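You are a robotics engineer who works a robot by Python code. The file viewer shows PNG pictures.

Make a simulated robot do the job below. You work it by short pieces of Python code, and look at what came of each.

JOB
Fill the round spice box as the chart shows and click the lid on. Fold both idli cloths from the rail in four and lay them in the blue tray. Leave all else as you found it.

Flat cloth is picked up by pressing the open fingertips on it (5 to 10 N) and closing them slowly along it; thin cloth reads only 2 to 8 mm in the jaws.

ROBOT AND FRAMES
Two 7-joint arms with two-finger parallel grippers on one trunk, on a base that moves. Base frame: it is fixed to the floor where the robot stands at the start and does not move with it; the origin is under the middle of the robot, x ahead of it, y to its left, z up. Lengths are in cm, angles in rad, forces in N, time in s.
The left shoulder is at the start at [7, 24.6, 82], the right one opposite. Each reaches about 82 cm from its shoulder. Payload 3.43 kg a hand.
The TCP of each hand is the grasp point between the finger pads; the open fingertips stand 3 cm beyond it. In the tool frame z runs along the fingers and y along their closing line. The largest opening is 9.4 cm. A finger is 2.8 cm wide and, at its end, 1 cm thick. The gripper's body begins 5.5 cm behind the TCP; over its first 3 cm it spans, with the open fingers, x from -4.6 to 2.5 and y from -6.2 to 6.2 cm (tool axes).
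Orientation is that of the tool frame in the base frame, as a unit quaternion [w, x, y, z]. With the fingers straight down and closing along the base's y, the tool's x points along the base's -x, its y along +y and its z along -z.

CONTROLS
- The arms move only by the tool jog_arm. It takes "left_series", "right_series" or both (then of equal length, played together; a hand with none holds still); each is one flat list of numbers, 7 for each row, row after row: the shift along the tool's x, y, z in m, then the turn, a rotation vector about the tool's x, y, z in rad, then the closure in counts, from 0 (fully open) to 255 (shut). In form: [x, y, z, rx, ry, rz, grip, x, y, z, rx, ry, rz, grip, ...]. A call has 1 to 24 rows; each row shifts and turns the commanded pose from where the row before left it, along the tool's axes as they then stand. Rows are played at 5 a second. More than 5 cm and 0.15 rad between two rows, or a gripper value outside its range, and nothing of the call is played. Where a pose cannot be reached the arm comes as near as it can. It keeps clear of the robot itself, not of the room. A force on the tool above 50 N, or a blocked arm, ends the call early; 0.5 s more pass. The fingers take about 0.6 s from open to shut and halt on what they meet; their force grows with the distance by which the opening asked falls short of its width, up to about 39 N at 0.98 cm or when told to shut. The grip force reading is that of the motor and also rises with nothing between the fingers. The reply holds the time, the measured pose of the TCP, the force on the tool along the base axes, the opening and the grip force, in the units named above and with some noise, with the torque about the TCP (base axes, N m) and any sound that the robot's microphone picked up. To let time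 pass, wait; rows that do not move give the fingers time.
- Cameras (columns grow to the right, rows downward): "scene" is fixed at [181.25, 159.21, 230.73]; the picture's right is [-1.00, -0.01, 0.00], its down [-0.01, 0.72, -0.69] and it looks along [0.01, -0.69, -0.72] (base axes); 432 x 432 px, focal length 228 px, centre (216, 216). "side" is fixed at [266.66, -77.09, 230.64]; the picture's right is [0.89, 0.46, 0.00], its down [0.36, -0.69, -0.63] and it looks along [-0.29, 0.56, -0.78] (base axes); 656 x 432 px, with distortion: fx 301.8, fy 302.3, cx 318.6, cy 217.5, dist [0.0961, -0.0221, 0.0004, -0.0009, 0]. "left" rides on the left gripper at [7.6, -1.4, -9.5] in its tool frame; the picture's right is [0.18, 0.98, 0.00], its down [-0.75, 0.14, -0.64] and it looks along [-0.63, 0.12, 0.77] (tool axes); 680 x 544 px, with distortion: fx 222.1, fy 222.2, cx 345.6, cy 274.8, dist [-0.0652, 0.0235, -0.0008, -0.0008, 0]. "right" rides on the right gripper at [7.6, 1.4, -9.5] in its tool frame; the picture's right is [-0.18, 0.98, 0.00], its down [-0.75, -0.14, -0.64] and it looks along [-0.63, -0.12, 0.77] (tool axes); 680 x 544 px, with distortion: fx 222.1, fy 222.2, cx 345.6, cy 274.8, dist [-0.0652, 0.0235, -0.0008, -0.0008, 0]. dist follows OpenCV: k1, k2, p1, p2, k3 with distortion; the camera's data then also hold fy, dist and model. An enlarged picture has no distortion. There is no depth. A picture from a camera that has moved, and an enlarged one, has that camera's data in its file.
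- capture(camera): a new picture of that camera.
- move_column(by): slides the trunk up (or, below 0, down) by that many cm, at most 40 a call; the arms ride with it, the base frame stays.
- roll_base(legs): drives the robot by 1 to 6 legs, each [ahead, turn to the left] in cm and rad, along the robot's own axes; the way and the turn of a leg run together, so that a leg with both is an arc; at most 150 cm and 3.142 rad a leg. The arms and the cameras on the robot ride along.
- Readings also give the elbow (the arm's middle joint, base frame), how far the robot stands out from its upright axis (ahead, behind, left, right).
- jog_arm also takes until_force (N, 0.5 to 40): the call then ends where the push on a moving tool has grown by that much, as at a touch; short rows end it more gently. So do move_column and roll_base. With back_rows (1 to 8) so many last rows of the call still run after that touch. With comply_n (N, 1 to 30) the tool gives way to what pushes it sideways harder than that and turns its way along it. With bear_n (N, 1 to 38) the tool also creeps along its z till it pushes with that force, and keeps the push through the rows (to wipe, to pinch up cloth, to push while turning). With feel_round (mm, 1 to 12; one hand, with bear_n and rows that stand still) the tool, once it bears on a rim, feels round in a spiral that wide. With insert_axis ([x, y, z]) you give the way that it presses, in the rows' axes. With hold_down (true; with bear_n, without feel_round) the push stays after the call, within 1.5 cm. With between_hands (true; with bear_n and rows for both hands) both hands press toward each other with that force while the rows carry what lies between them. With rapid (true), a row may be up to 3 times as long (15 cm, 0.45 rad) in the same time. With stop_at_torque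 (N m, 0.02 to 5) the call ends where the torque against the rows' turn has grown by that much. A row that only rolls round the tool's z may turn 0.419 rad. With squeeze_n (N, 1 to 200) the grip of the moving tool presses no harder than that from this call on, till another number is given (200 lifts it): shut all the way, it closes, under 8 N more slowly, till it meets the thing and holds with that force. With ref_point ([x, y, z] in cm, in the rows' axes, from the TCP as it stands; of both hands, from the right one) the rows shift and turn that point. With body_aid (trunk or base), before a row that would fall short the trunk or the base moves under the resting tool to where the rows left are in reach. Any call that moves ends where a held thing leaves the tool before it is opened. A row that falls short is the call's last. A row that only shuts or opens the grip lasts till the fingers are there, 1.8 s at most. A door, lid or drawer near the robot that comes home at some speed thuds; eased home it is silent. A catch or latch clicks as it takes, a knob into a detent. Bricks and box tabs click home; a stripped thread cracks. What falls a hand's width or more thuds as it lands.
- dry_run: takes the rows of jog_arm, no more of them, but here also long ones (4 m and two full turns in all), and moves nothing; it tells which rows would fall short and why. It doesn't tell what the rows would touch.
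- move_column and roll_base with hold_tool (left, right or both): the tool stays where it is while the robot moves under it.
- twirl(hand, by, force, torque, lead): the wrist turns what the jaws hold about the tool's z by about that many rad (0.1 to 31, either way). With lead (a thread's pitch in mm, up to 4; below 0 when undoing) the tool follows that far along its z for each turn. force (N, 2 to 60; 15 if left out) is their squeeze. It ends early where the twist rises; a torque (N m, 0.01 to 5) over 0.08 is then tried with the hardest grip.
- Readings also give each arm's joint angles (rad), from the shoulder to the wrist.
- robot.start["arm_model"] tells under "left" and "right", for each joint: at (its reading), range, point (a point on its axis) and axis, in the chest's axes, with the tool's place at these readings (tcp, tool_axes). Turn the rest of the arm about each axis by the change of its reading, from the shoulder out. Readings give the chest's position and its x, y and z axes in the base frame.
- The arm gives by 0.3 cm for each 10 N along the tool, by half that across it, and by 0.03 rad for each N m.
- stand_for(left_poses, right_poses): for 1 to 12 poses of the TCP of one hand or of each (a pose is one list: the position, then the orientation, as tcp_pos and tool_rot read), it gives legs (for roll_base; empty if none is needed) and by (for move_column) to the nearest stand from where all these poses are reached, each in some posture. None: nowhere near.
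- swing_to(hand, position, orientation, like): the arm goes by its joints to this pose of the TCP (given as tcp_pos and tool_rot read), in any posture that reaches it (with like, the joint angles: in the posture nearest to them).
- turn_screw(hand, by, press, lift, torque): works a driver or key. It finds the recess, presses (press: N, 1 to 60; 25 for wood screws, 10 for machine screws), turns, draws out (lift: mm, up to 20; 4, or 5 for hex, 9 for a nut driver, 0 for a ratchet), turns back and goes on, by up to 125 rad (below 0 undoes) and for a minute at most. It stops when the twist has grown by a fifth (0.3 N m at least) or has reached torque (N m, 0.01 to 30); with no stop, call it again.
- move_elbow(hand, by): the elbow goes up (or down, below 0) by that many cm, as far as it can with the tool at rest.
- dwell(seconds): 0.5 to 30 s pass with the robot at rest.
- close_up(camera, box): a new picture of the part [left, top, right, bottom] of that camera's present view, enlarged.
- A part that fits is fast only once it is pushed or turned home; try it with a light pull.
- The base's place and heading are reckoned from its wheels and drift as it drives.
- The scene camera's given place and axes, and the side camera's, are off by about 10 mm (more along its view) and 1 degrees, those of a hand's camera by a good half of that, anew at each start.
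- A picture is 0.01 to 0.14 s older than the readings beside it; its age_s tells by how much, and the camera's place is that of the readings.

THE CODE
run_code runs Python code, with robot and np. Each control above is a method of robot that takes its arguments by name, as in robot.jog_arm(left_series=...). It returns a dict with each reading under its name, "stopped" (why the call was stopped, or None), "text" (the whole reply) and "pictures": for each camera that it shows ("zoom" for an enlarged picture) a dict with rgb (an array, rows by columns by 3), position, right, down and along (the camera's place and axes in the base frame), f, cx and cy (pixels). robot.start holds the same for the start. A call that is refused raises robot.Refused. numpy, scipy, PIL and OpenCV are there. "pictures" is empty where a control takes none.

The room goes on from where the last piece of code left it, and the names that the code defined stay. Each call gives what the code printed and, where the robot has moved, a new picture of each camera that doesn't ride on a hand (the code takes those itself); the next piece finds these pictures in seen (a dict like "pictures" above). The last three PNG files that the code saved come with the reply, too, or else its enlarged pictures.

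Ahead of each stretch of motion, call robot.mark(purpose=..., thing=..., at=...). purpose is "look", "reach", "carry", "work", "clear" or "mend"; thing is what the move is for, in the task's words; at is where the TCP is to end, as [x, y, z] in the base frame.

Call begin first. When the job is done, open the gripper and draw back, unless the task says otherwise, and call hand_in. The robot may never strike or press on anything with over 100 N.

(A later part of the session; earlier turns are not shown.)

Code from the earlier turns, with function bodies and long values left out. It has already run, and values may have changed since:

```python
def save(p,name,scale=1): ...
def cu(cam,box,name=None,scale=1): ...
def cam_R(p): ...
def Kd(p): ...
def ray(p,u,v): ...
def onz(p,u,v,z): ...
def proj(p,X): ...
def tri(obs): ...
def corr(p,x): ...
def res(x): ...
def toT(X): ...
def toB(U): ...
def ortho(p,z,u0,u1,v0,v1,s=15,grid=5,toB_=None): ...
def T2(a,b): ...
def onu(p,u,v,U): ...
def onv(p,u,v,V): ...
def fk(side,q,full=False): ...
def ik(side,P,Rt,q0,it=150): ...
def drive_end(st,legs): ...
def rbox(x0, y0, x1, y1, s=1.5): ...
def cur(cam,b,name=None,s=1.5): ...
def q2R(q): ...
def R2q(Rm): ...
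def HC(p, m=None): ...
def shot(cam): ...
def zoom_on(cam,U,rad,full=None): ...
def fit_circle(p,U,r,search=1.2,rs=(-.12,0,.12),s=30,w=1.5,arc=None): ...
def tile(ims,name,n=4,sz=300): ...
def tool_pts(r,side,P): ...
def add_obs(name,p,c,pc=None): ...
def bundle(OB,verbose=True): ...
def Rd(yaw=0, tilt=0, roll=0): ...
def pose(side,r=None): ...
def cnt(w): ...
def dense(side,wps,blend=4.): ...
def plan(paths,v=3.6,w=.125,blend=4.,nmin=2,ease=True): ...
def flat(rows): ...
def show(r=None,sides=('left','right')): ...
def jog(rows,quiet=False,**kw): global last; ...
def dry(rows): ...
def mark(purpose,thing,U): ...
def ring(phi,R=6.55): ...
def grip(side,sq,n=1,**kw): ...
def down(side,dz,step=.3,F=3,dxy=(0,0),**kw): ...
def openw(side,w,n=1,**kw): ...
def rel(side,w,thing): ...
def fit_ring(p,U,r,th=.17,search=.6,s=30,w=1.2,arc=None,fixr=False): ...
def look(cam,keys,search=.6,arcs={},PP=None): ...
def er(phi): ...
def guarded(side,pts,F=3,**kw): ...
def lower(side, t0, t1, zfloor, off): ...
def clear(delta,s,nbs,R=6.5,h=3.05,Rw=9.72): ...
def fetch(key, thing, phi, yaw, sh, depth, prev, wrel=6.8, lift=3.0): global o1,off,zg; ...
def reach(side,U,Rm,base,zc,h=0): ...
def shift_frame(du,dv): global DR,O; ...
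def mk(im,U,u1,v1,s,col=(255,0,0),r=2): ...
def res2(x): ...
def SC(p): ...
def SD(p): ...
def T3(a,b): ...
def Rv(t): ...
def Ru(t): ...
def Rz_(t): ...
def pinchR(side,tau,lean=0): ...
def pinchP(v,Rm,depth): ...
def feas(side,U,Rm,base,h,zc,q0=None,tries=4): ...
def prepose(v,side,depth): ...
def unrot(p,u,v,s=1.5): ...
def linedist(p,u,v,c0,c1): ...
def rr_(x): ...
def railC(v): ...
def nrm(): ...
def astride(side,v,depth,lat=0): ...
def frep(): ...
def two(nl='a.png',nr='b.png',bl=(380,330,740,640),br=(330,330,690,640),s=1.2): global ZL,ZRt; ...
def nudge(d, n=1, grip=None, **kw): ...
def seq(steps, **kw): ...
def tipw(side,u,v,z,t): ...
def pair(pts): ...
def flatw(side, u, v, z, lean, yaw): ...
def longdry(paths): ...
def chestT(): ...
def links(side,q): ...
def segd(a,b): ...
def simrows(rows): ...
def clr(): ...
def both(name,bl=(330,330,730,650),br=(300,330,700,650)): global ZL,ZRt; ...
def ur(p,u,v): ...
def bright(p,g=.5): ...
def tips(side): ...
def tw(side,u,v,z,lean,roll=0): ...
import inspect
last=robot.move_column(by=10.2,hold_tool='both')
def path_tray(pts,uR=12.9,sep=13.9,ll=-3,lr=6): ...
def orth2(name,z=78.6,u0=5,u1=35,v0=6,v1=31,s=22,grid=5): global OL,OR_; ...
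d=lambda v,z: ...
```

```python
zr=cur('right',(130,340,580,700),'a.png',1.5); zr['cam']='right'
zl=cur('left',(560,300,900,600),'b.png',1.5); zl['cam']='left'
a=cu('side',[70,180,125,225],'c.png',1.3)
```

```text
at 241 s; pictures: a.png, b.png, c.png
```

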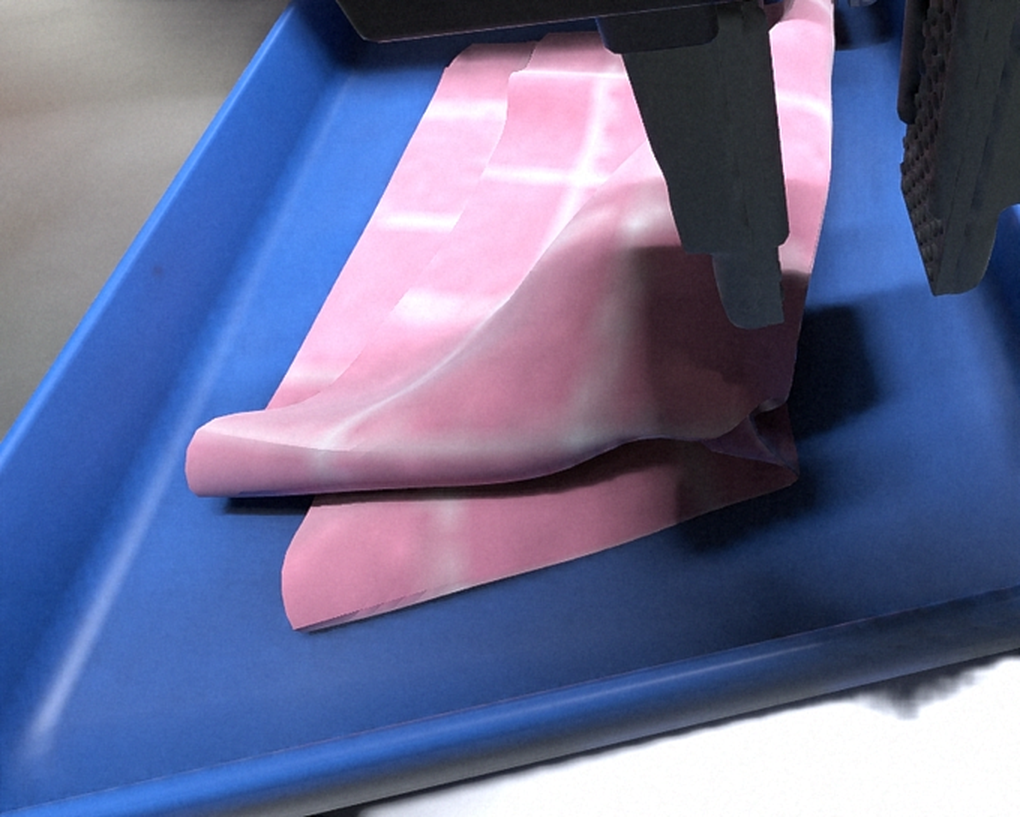

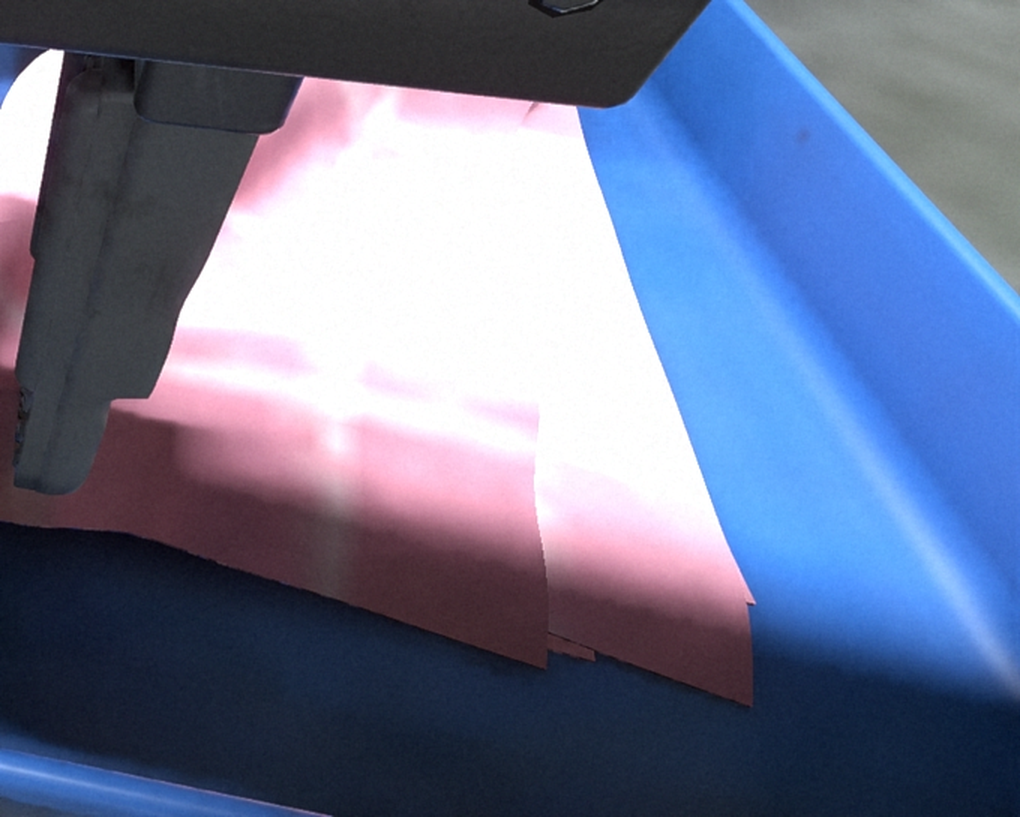

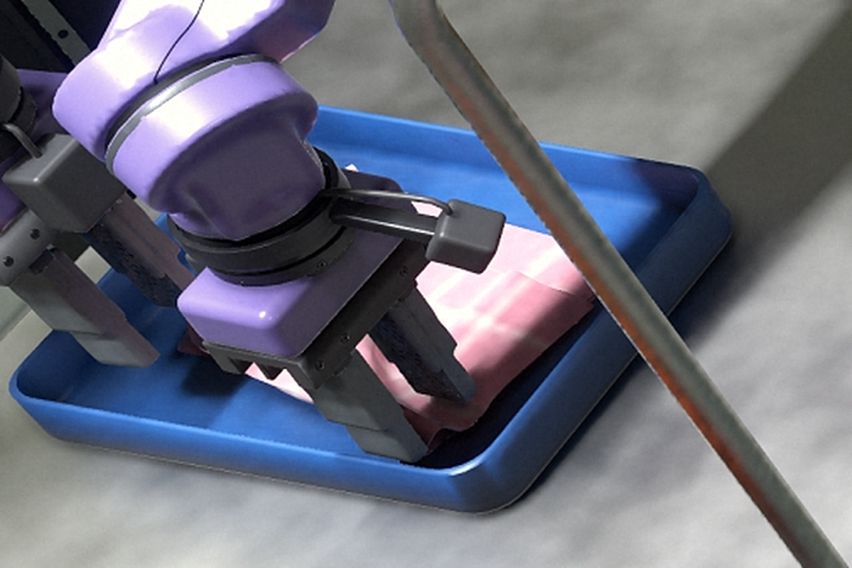

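```python
mark('work','pink idli cloth',[26.3,19,82])
rows=plan({'left':[tw('left',26.5,13,81.0,-2),tw('left',26.2,16.6,80.8,0),tw('left',26.2,16.8,79.6,0)]},v=2.5,blend=1)
jog(rows,quiet=True); print(tips('left'),last['left_ft_force'])
nudge({'left':[0,0,-1.6]},n=6,until_force=3); print(tips('left'),last['left_ft_force'],last['stopped']); clr()
zl=cur('left',(330,330,800,670),'b.png',1.2)
```

```text
[26.23 16.77 79.58] [0.2, -0.6, 0.1]
[26.26 16.69 78.76] [-0.3, -0.3, 1.8] stopped in row 5 (left hand): the force on the tool changed by as much as was asked; the commanded pose now lies on the row's line, as far along as the tool got
arm clearance (4.1, 2, 2)
at 244 s; pictures: scene, side, b.png
```

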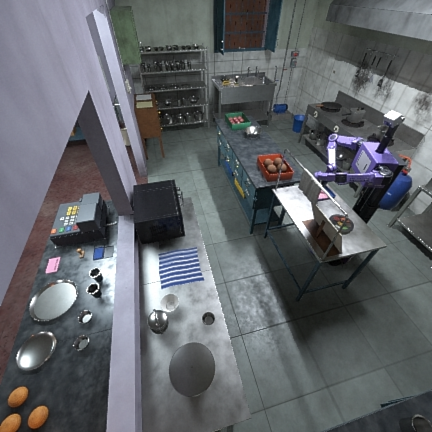

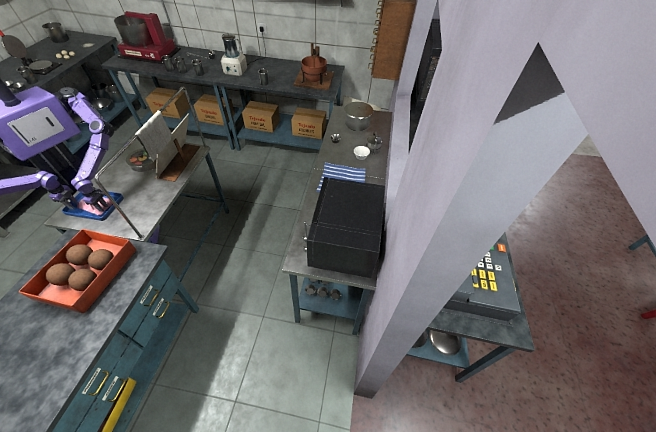

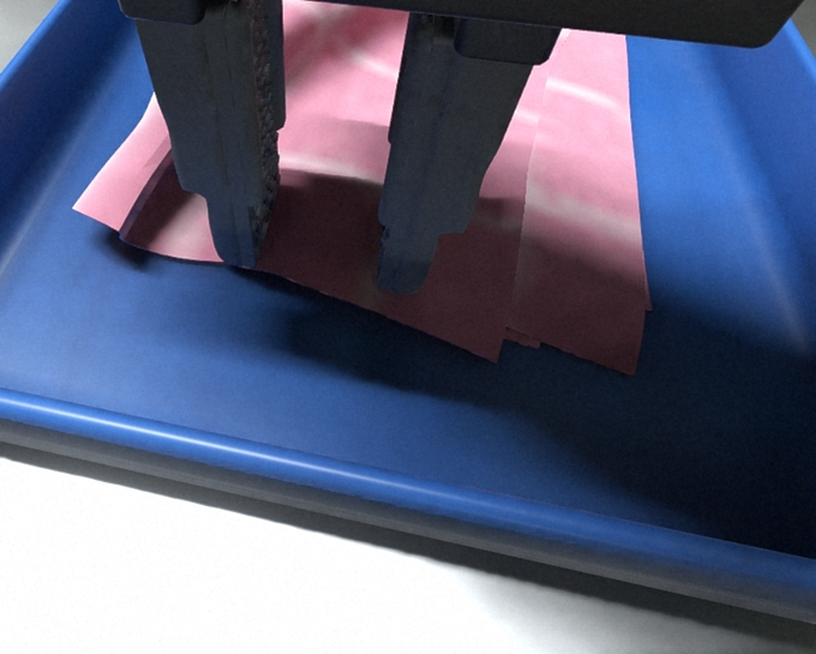

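```python
nudge({'left':[-.2,2.3,0]},n=6,bear_n=3); print(tips('left'),last['left_ft_force'],last['stopped'])
both('b.png',(330,330,800,700),(130,330,600,700)); orth2('a.png')
```

```text
[26.05 18.98 78.73] [0.0, -1.2, 2.9] None
at 246 s; pictures: scene, side, b.png, a.png
```

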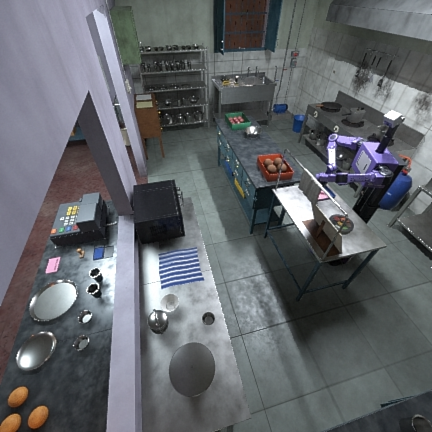

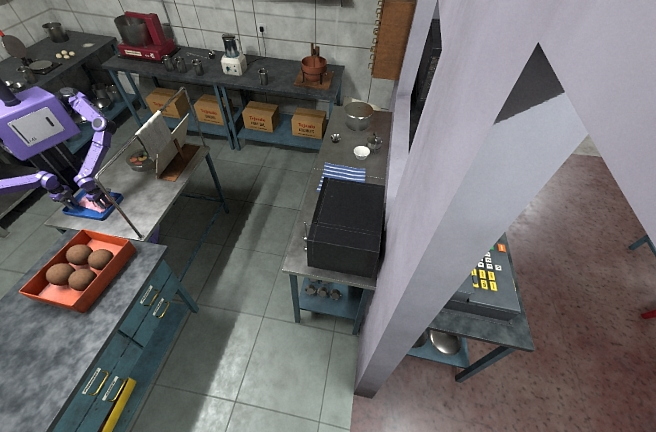

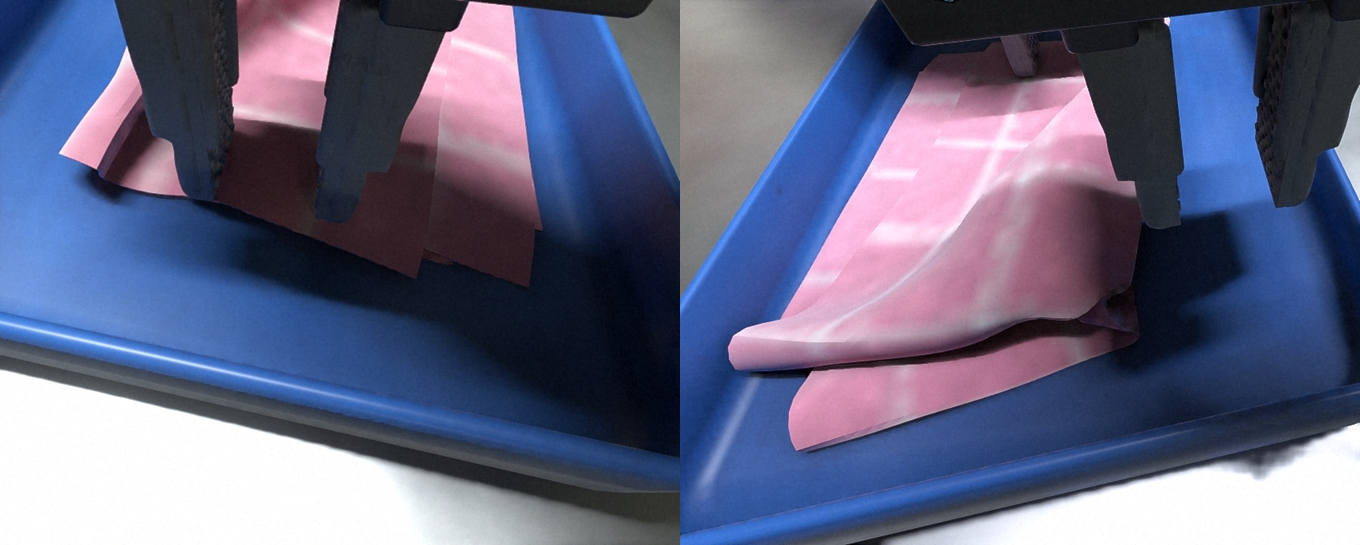

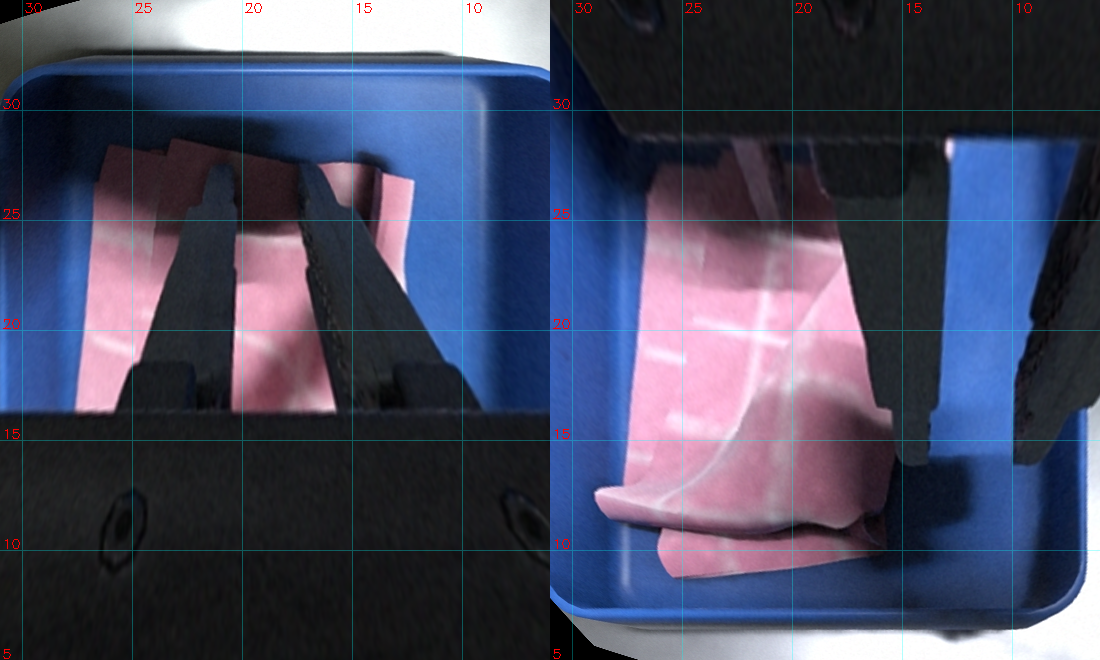

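```python
zl=cur('left',(430,400,740,590)); zl['cam']='left'
im=np.rot90(zl['rgb'],2); save(bright({'rgb':im})['rgb'] if isinstance(bright({'rgb':im}),dict) else bright({'rgb':im}),'b.png',1.5)
o=ortho(HC(zl),78.5,22,31,11,29,55,1); save(np.clip((o/255.)**.55*255,0,255).astype(np.uint8),'a.png')
```

```text
at 246 s; pictures: b.png, a.png
```

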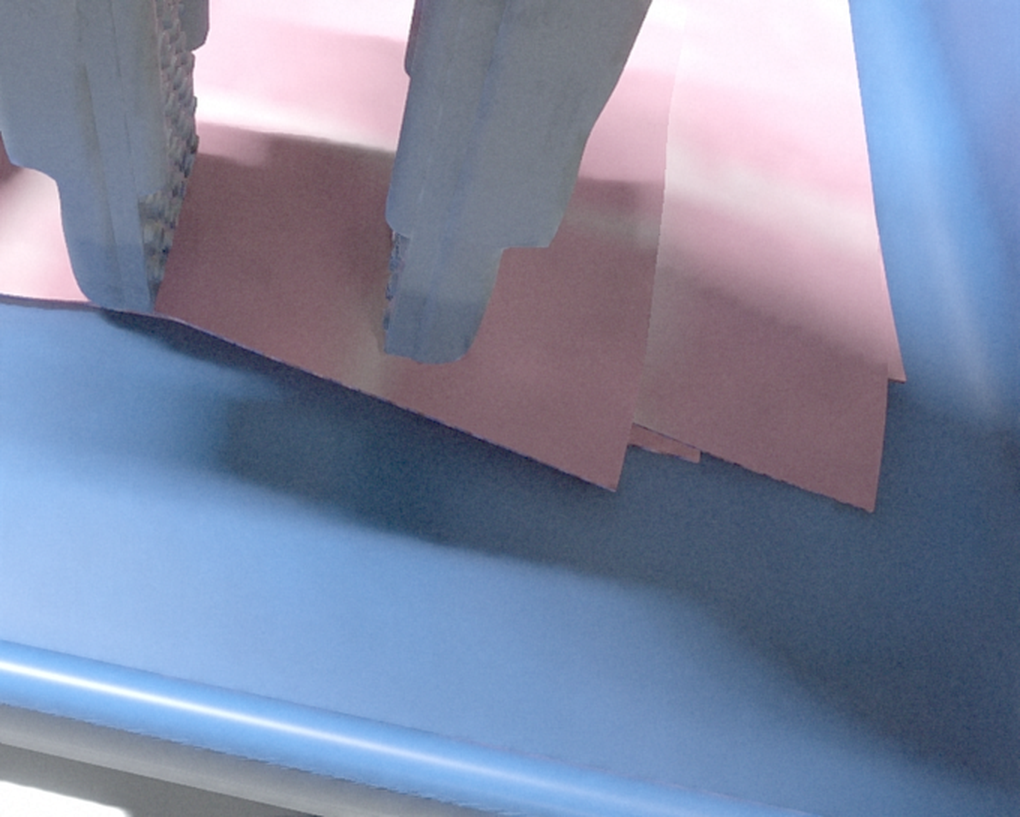

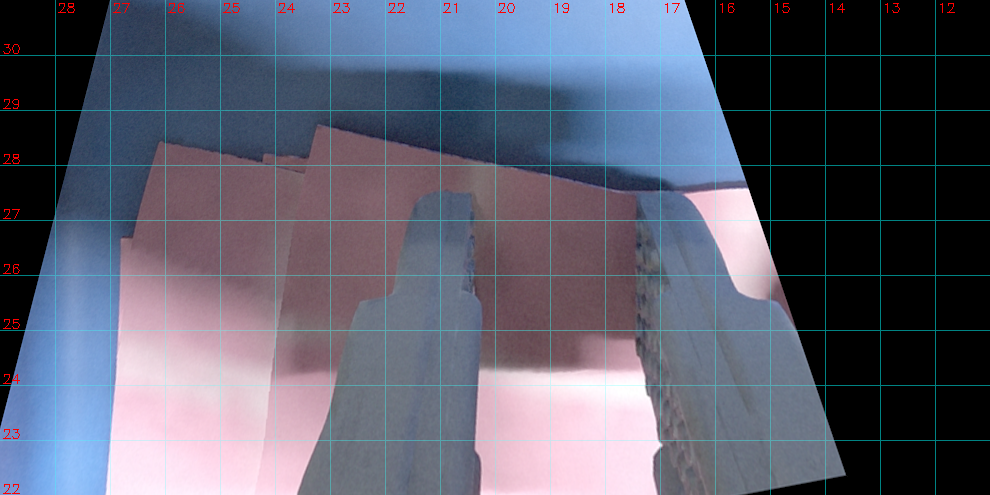

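```python
mark('mend','pink idli cloth',[29.2,19.4,82.4])
nudge({'left':[0,-2.0,0]},n=5,bear_n=3); print(tips('left'),last['left_ft_force'])
wp=[tw('left',26.3,17.1,80.3,1),tw('left',29.8,19.3,80.3,10,-3),tw('left',29.8,19.3,79.7,10,-3)]
print(wp[-1][1].round(3))
rows=plan({'left':wp},v=2.2,blend=1); print(simrows(rows))
```

```text
[26.07 17.07 78.75] [-0.8, 0.5, 1.7]
[[ 0.98  0.    0.17]
 [ 0.01 -1.   -0.05]
 [ 0.17  0.05 -0.98]]
[(np.float64(3.8), 2, 2), (np.float64(4.0), 2, 2), (np.float64(4.6), 2, 2), (np.float64(5.0), 2, 2), (np.float64(5.1), 2, 2)]
at 247 s; pictures: scene, side
```

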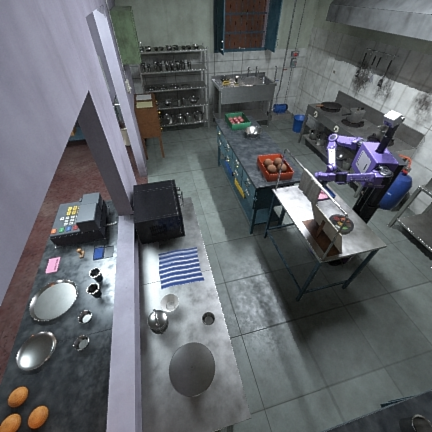

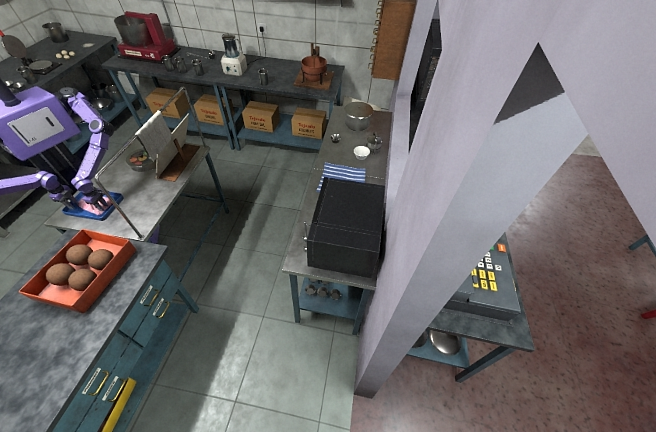

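```python
def cornerview(name='a.png',z=78.5,box=(400,380,760,600),u=(22,32),v=(11,29)):
    zl=cur('left',box); zl['cam']='left'
    o=ortho(HC(zl),z,*u,*v,55,1); save(np.clip((o/255.)**.55*255,0,255).astype(np.uint8),name); return zl
ZC0=cornerview(z=78.7)
p,Rm=pose('left'); print(p,HC(ZC0)['position'],toT(HC(ZC0)['position']))
```

```text
[26.06 17.05 81.75] [ 95.24 -21.81  90.81] [33.87 17.81 90.81]
at 247 s; pictures: a.png
```

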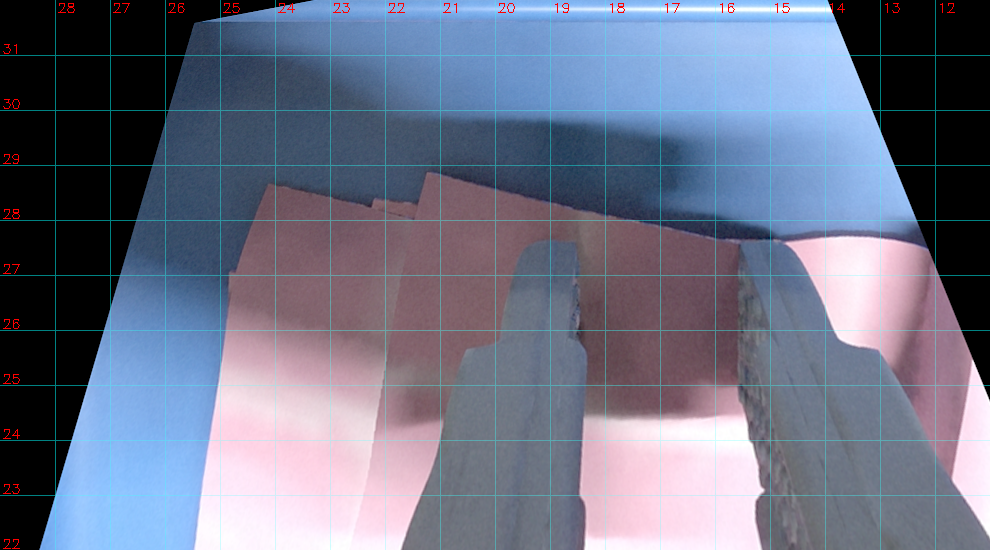

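```python
wp=[tw('left',26.4,17.2,80.3,1),tw('left',29.6,19.4,80.3,10,-3),tw('left',29.6,19.4,79.5,10,-3)]
jog(plan({'left':wp},v=2.2,blend=1),quiet=True); print(tips('left'),last['left_ft_force'])
ZC1=cornerview('a.png',78.7,(380,330,780,600)); 
zr=cur('right',(250,330,560,480),'b.png',1.3)
```

```text
[29.6  19.34 79.42] [0.5, 0.0, -0.9]
at 249 s; pictures: scene, side, a.png, b.png
```

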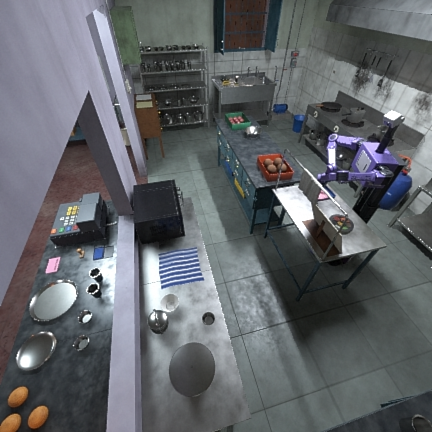

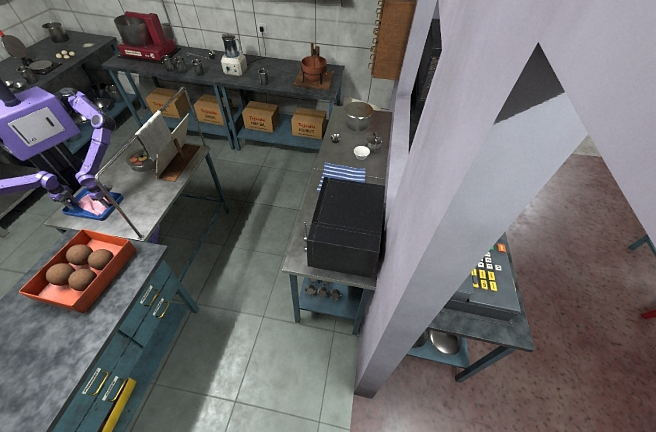

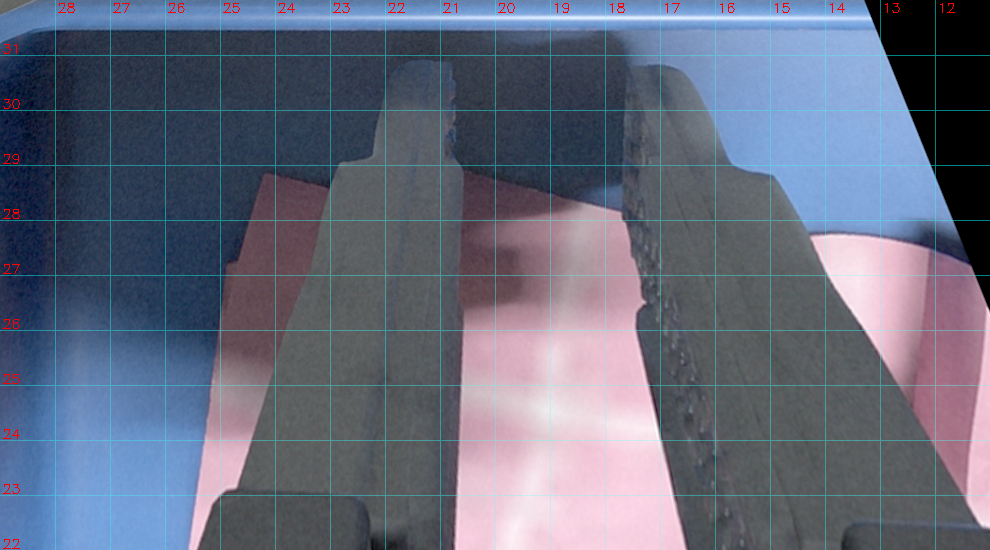

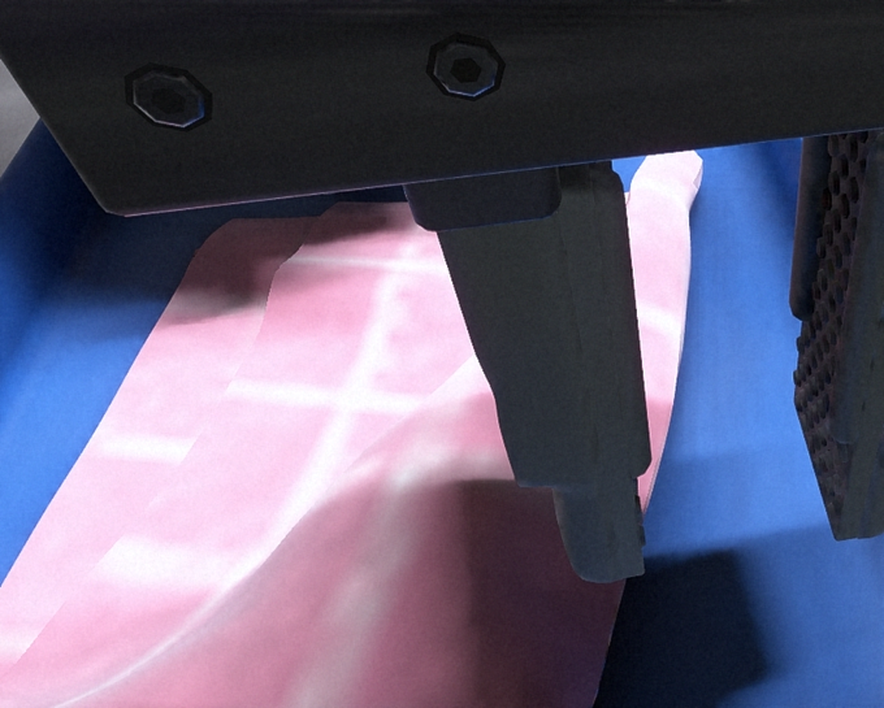

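```python
mark('work','pink idli cloth',[29.4,21.7,81.6])
nudge({'left':[.15,0,-1.3]},n=5,until_force=3); print(tips('left'),last['left_ft_force'],last['stopped'])
nudge({'left':[.15,1.2,0]},n=4,bear_n=2); print(tips('left'),last['left_ft_force'],last['stopped'])
ZC2=cornerview('a.png',78.7,(330,330,780,600),u=(20,32),v=(9,28)); 
zr=cur('right',(130,330,600,700),'b.png',1.3)
```

```text
[29.66 19.39 78.92] [0.3, 0.4, 1.0] stopped in row 4 (left hand): the force on the tool changed by as much as was asked; the commanded pose now lies on the row's line, as far along as the tool got
[29.86 20.58 78.9 ] [0.1, -1.0, 1.6] None
at 251 s; pictures: scene, side, a.png, b.png
```

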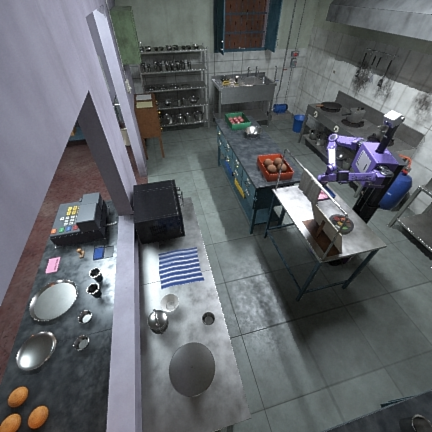

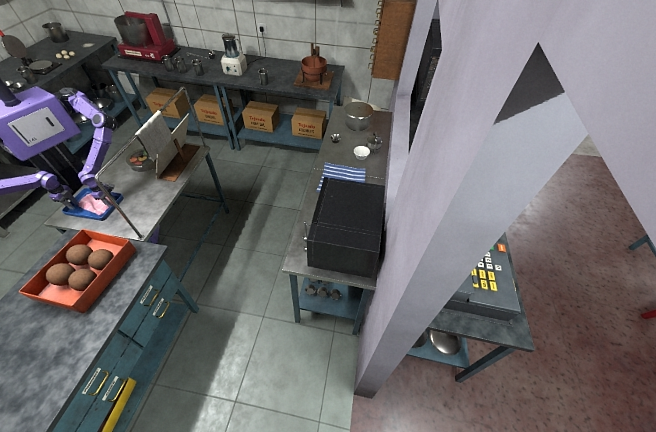

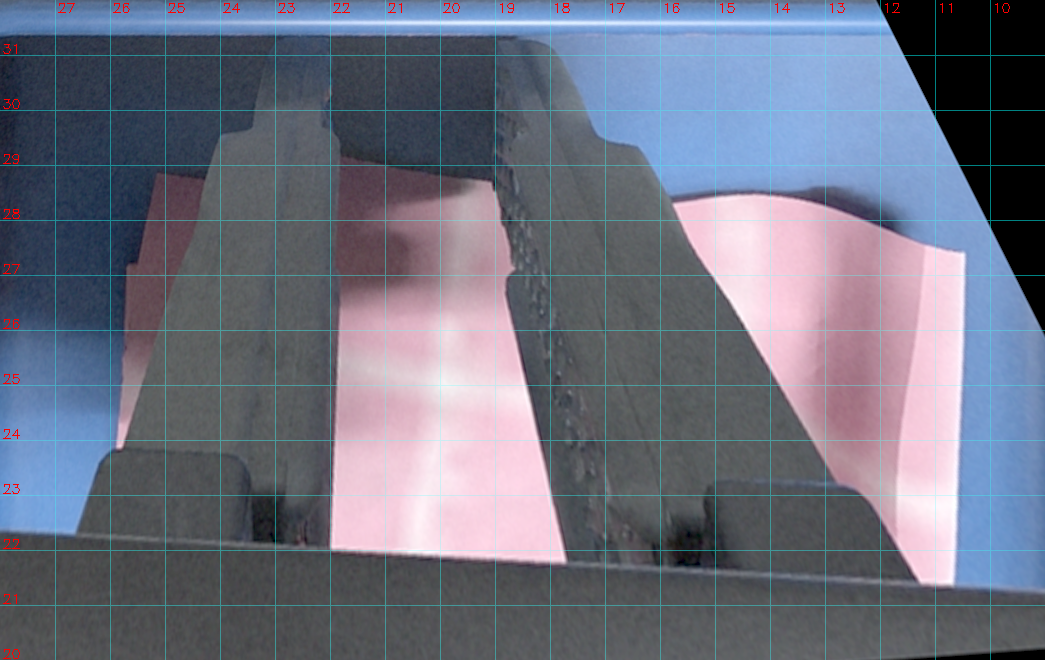

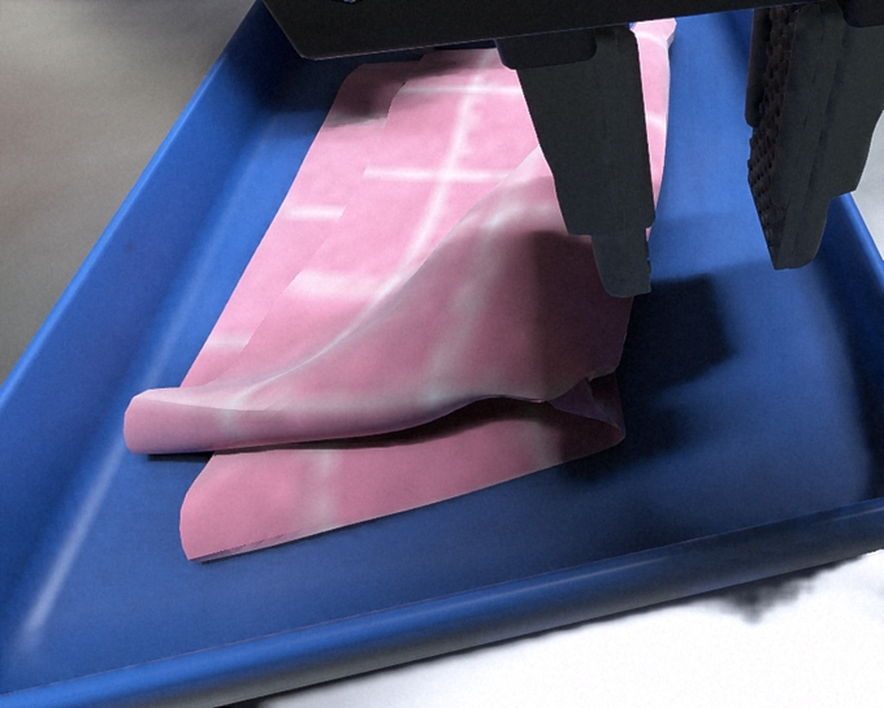

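```python
zs=cu('side',[76,188,112,218],'c.png',1.4); zs['cam']='side'
zc=cu('scene',[292,178,328,214],'b.png',1.6)
zr=cur('right',(130,330,600,700),'a.png',1.5); zr['cam']='right'
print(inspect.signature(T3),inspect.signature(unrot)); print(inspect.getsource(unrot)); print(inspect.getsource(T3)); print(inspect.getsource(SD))
```

```text
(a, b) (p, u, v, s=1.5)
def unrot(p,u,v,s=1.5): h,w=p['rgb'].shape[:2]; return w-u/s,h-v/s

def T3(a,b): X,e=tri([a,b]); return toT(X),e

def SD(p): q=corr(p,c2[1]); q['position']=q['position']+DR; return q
at 251 s; pictures: c.png, b.png, a.png
```

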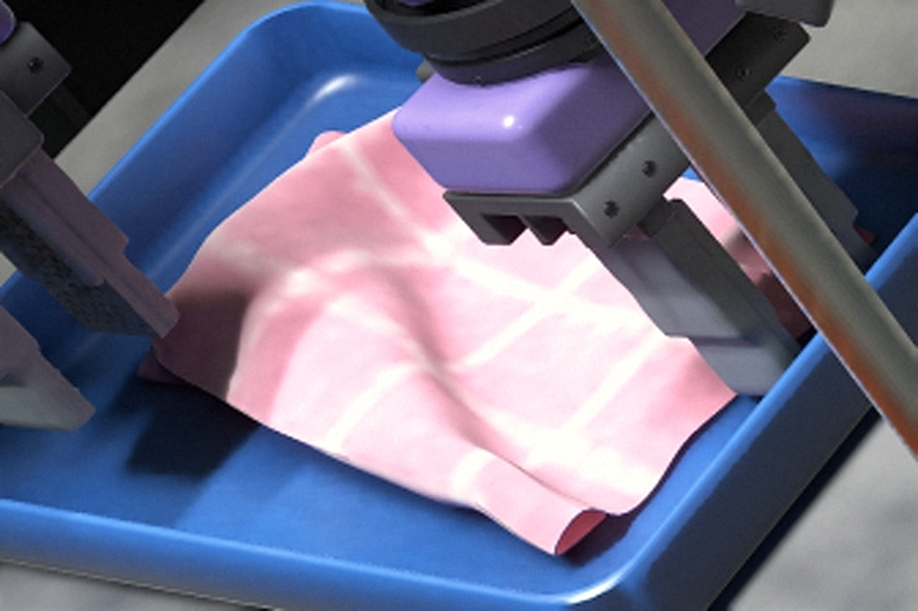

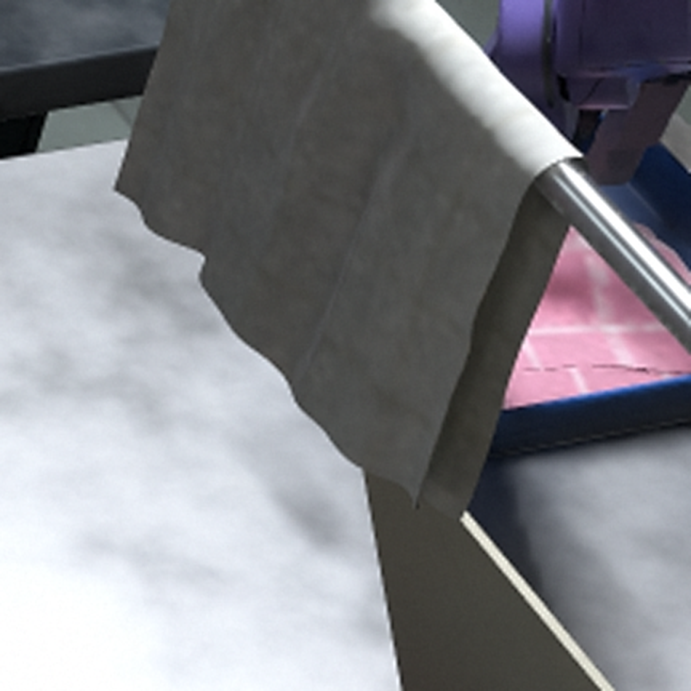

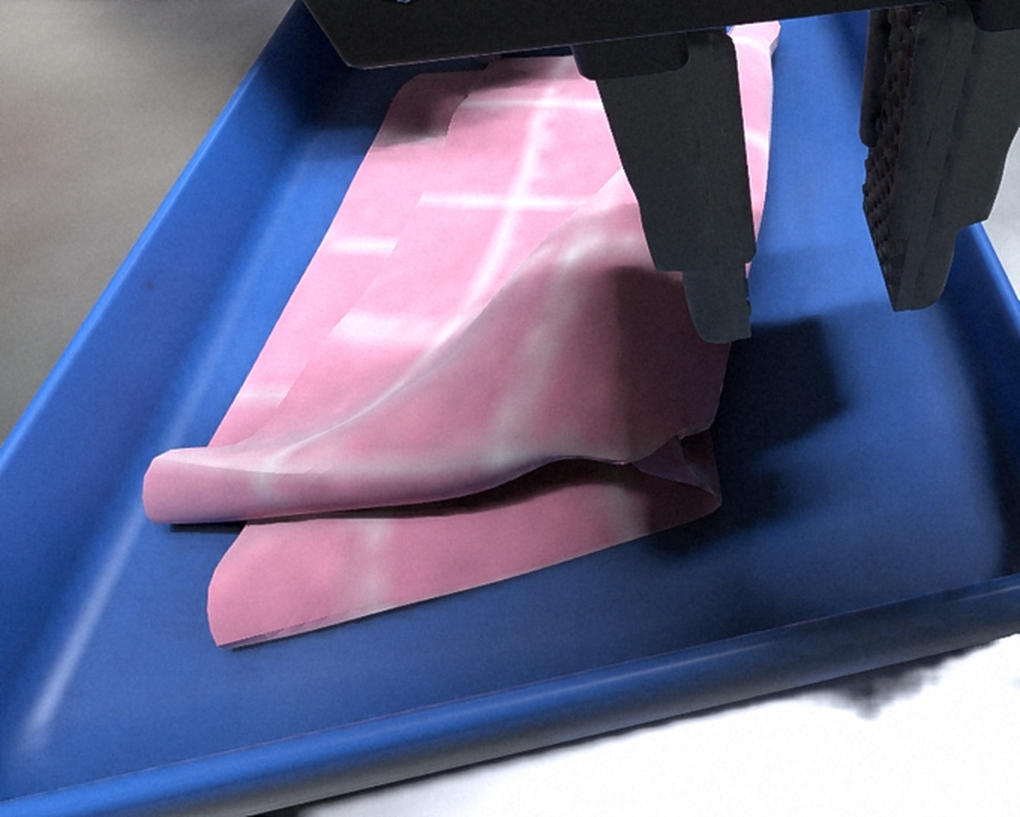

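```python
S_=SD(zs); H_=HC(zr)
for nm,a,b in[('ridge cross',(570,260),(298,278)),('near cross',(500,460),(215,252)),('mid cross',(522,202),(445,252)),('far cross',(545,103),(548,298)),('corner',(718,500),(140,377))]:
    print(nm,T3((H_,*unrot(zr,*a)),(S_,b[0]/1.4,b[1]/1.4)))
```

```text
ridge cross (array([15.17, 17.91, 81.28]), [0.05, 0.05])
near cross (array([10.89, 19.14, 80.38]), [0.09, 0.09])
mid cross (array([18.27, 19.88, 80.6 ]), [0.38, 0.38])
far cross (array([22.41, 19.26, 80.57]), [0.04, 0.04])
corner (array([10.01, 15.13, 78.56]), [0.04, 0.04])
at 251 s; pictures: none, as the robot has not moved
```

```python
from PIL import Image, ImageDraw
im=Image.fromarray(np.clip((zs['rgb']/255.)**2.0*255,0,255).astype(np.uint8)).resize((int(zs['rgb'].shape[1]*1.6),int(zs['rgb'].shape[0]*1.6)),Image.BICUBIC); dr=ImageDraw.Draw(im)
for nm,a in[('ridge',(570,260)),('near',(500,460)),('mid',(522,202)),('far',(545,103)),('n2',(265,470))]:
    for z in(78.8,79.8,80.8,81.8):
        X=onz(H_,*unrot(zr,*a),z); X=np.array(X); 
        uv=proj(S_,toB(X)[None])[0]*1.6 if abs(X[0])<45 else proj(S_,X[None])[0]*1.6
        dr.ellipse([uv[0]-3,uv[1]-3,uv[0]+3,uv[1]+3],fill=(0,0,0)); dr.text((uv[0]+5,uv[1]-5),f'{nm}{z}',fill=(0,0,0))
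    print(nm,X)
im.save('a.png')
```

```text
ridge [ 76.86 -27.27  81.8 ]
near [ 72.28 -27.56  81.8 ]
mid [ 78.53 -25.44  81.8 ]
far [ 82.37 -24.58  81.8 ]
n2 [ 71.73 -23.35  81.8 ]
at 251 s; pictures: a.png
```

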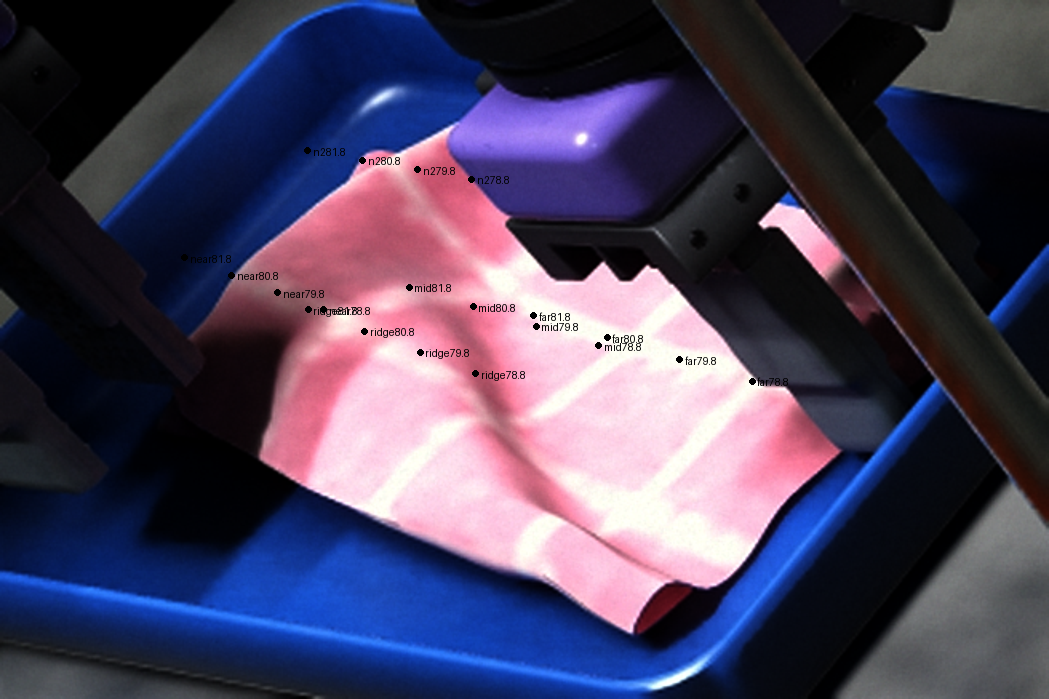

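```python
wp=[flatw('right',18,16.5,82.6,20,0),flatw('right',21,17.2,81.5,27,0),flatw('right',20.5,17.3,79.45,27,0),flatw('right',15.5,17.9,79.25,20,0),flatw('right',11.4,18.4,79.2,12,0)]
rows=plan({'right':wp},v=1.5,blend=1); dry(rows); print(simrows(rows))
```

```text
15 rows: every row is in reach
[(np.float64(5.9), 2, 2), (np.float64(5.5), 2, 2), (np.float64(5.1), 2, 2), (np.float64(4.5), 2, 5), (np.float64(3.8), 2, 5), (np.float64(3.3), 3, 5), (np.float64(2.9), 3, 5), (np.float64(3.3), 5, 5), (np.float64(4.0), 5, 5), (np.float64(5.0), 5, 5), (np.float64(6.0), 2, 2), (np.float64(6.5), 2, 2), (np.float64(6.9), 2, 2), (np.float64(7.1), 2, 2), (np.float64(7.2), 2, 2)]
at 251 s; pictures: scene, side
```

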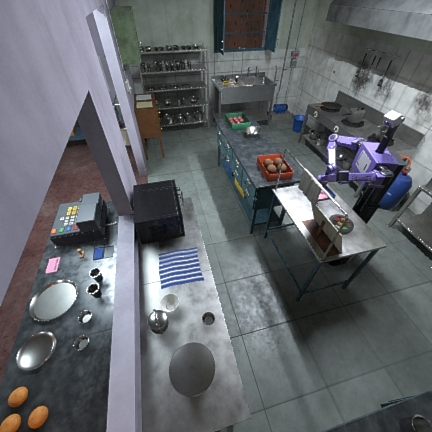

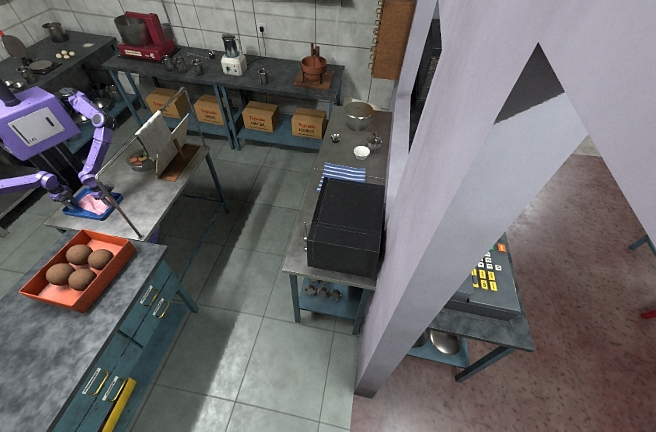

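```python
mark('work','pink idli cloth',[11,18.4,82.4])
wp=[flatw('right',17.5,16.5,82.6,20,0),flatw('right',20.2,17.2,81.7,27,0),flatw('right',19.8,17.3,79.45,27,0),flatw('right',15.5,17.9,79.25,20,0),flatw('right',11.8,18.4,79.2,12,0)]
rows=plan({'right':wp},v=1.3,blend=1); print(min(simrows(rows))); jog(rows); 
zs=cu('side',[76,188,112,218],'c.png',1.2); zs['cam']='side'
zr=cur('right',(250,330,720,700),'a.png',1.3); zr['cam']='right'
zl=cur('left',(330,300,800,640),'b.png',1.2)
```

```text
(np.float64(3.6), 3, 5)
right T [11.16 18.41 82.37] z [0.209, -0.002, -0.978] y [0.001, 1.0, -0.002] F [ 0.5 -0.4  1.2] open 2.77 gf 0.0 elb [ -1. -11. 115.] q [1.117, 0.787, 1.049, 2.276, -2.234, -1.408, 1.862]
t 254.7 stopped: None ["right joints allow a turn about the tool's z of: [2.094, -4.712]"] chest [-10.01  38.56 125.67]
at 255 s; pictures: scene, side, c.png, a.png, b.png
```

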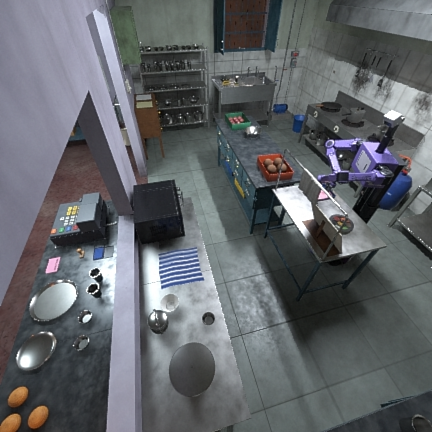

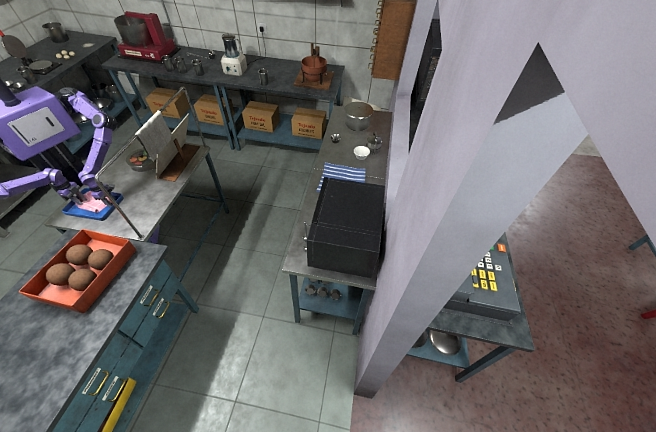

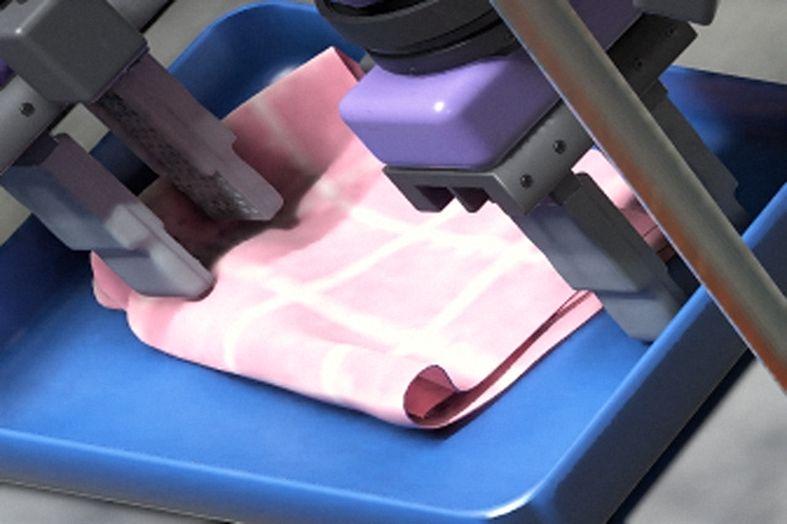

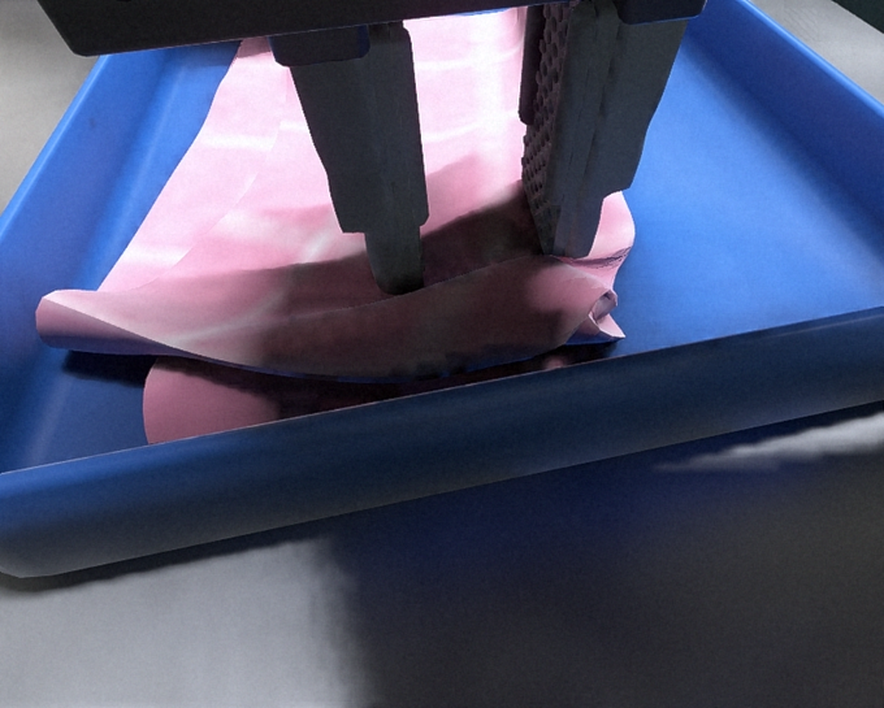

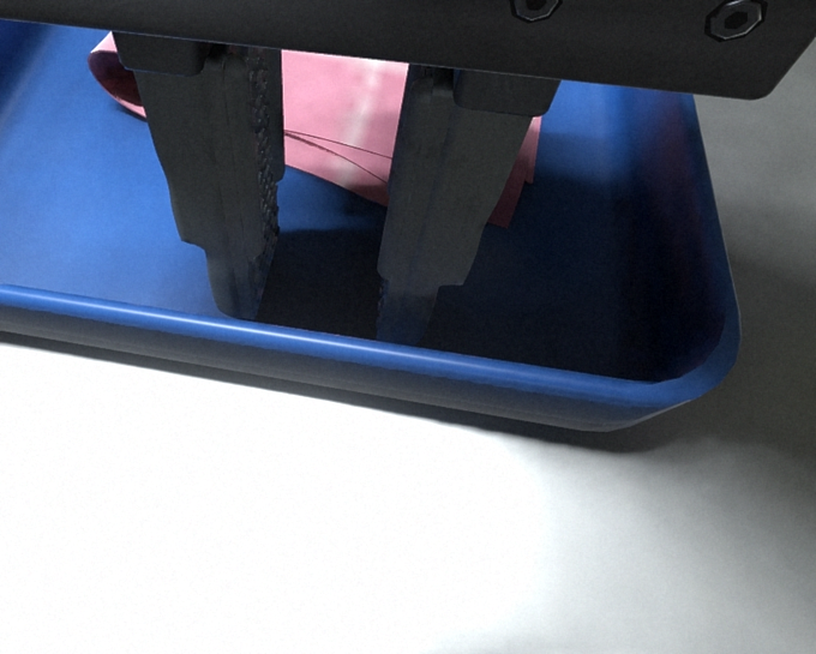

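```python
orth2('a.png',z=78.7,s=26,u0=5,u1=32)
ZC3=cornerview('b.png',78.6,(330,300,780,600),u=(20,32),v=(9,28))
```

```text
at 255 s; pictures: a.png, b.png
```

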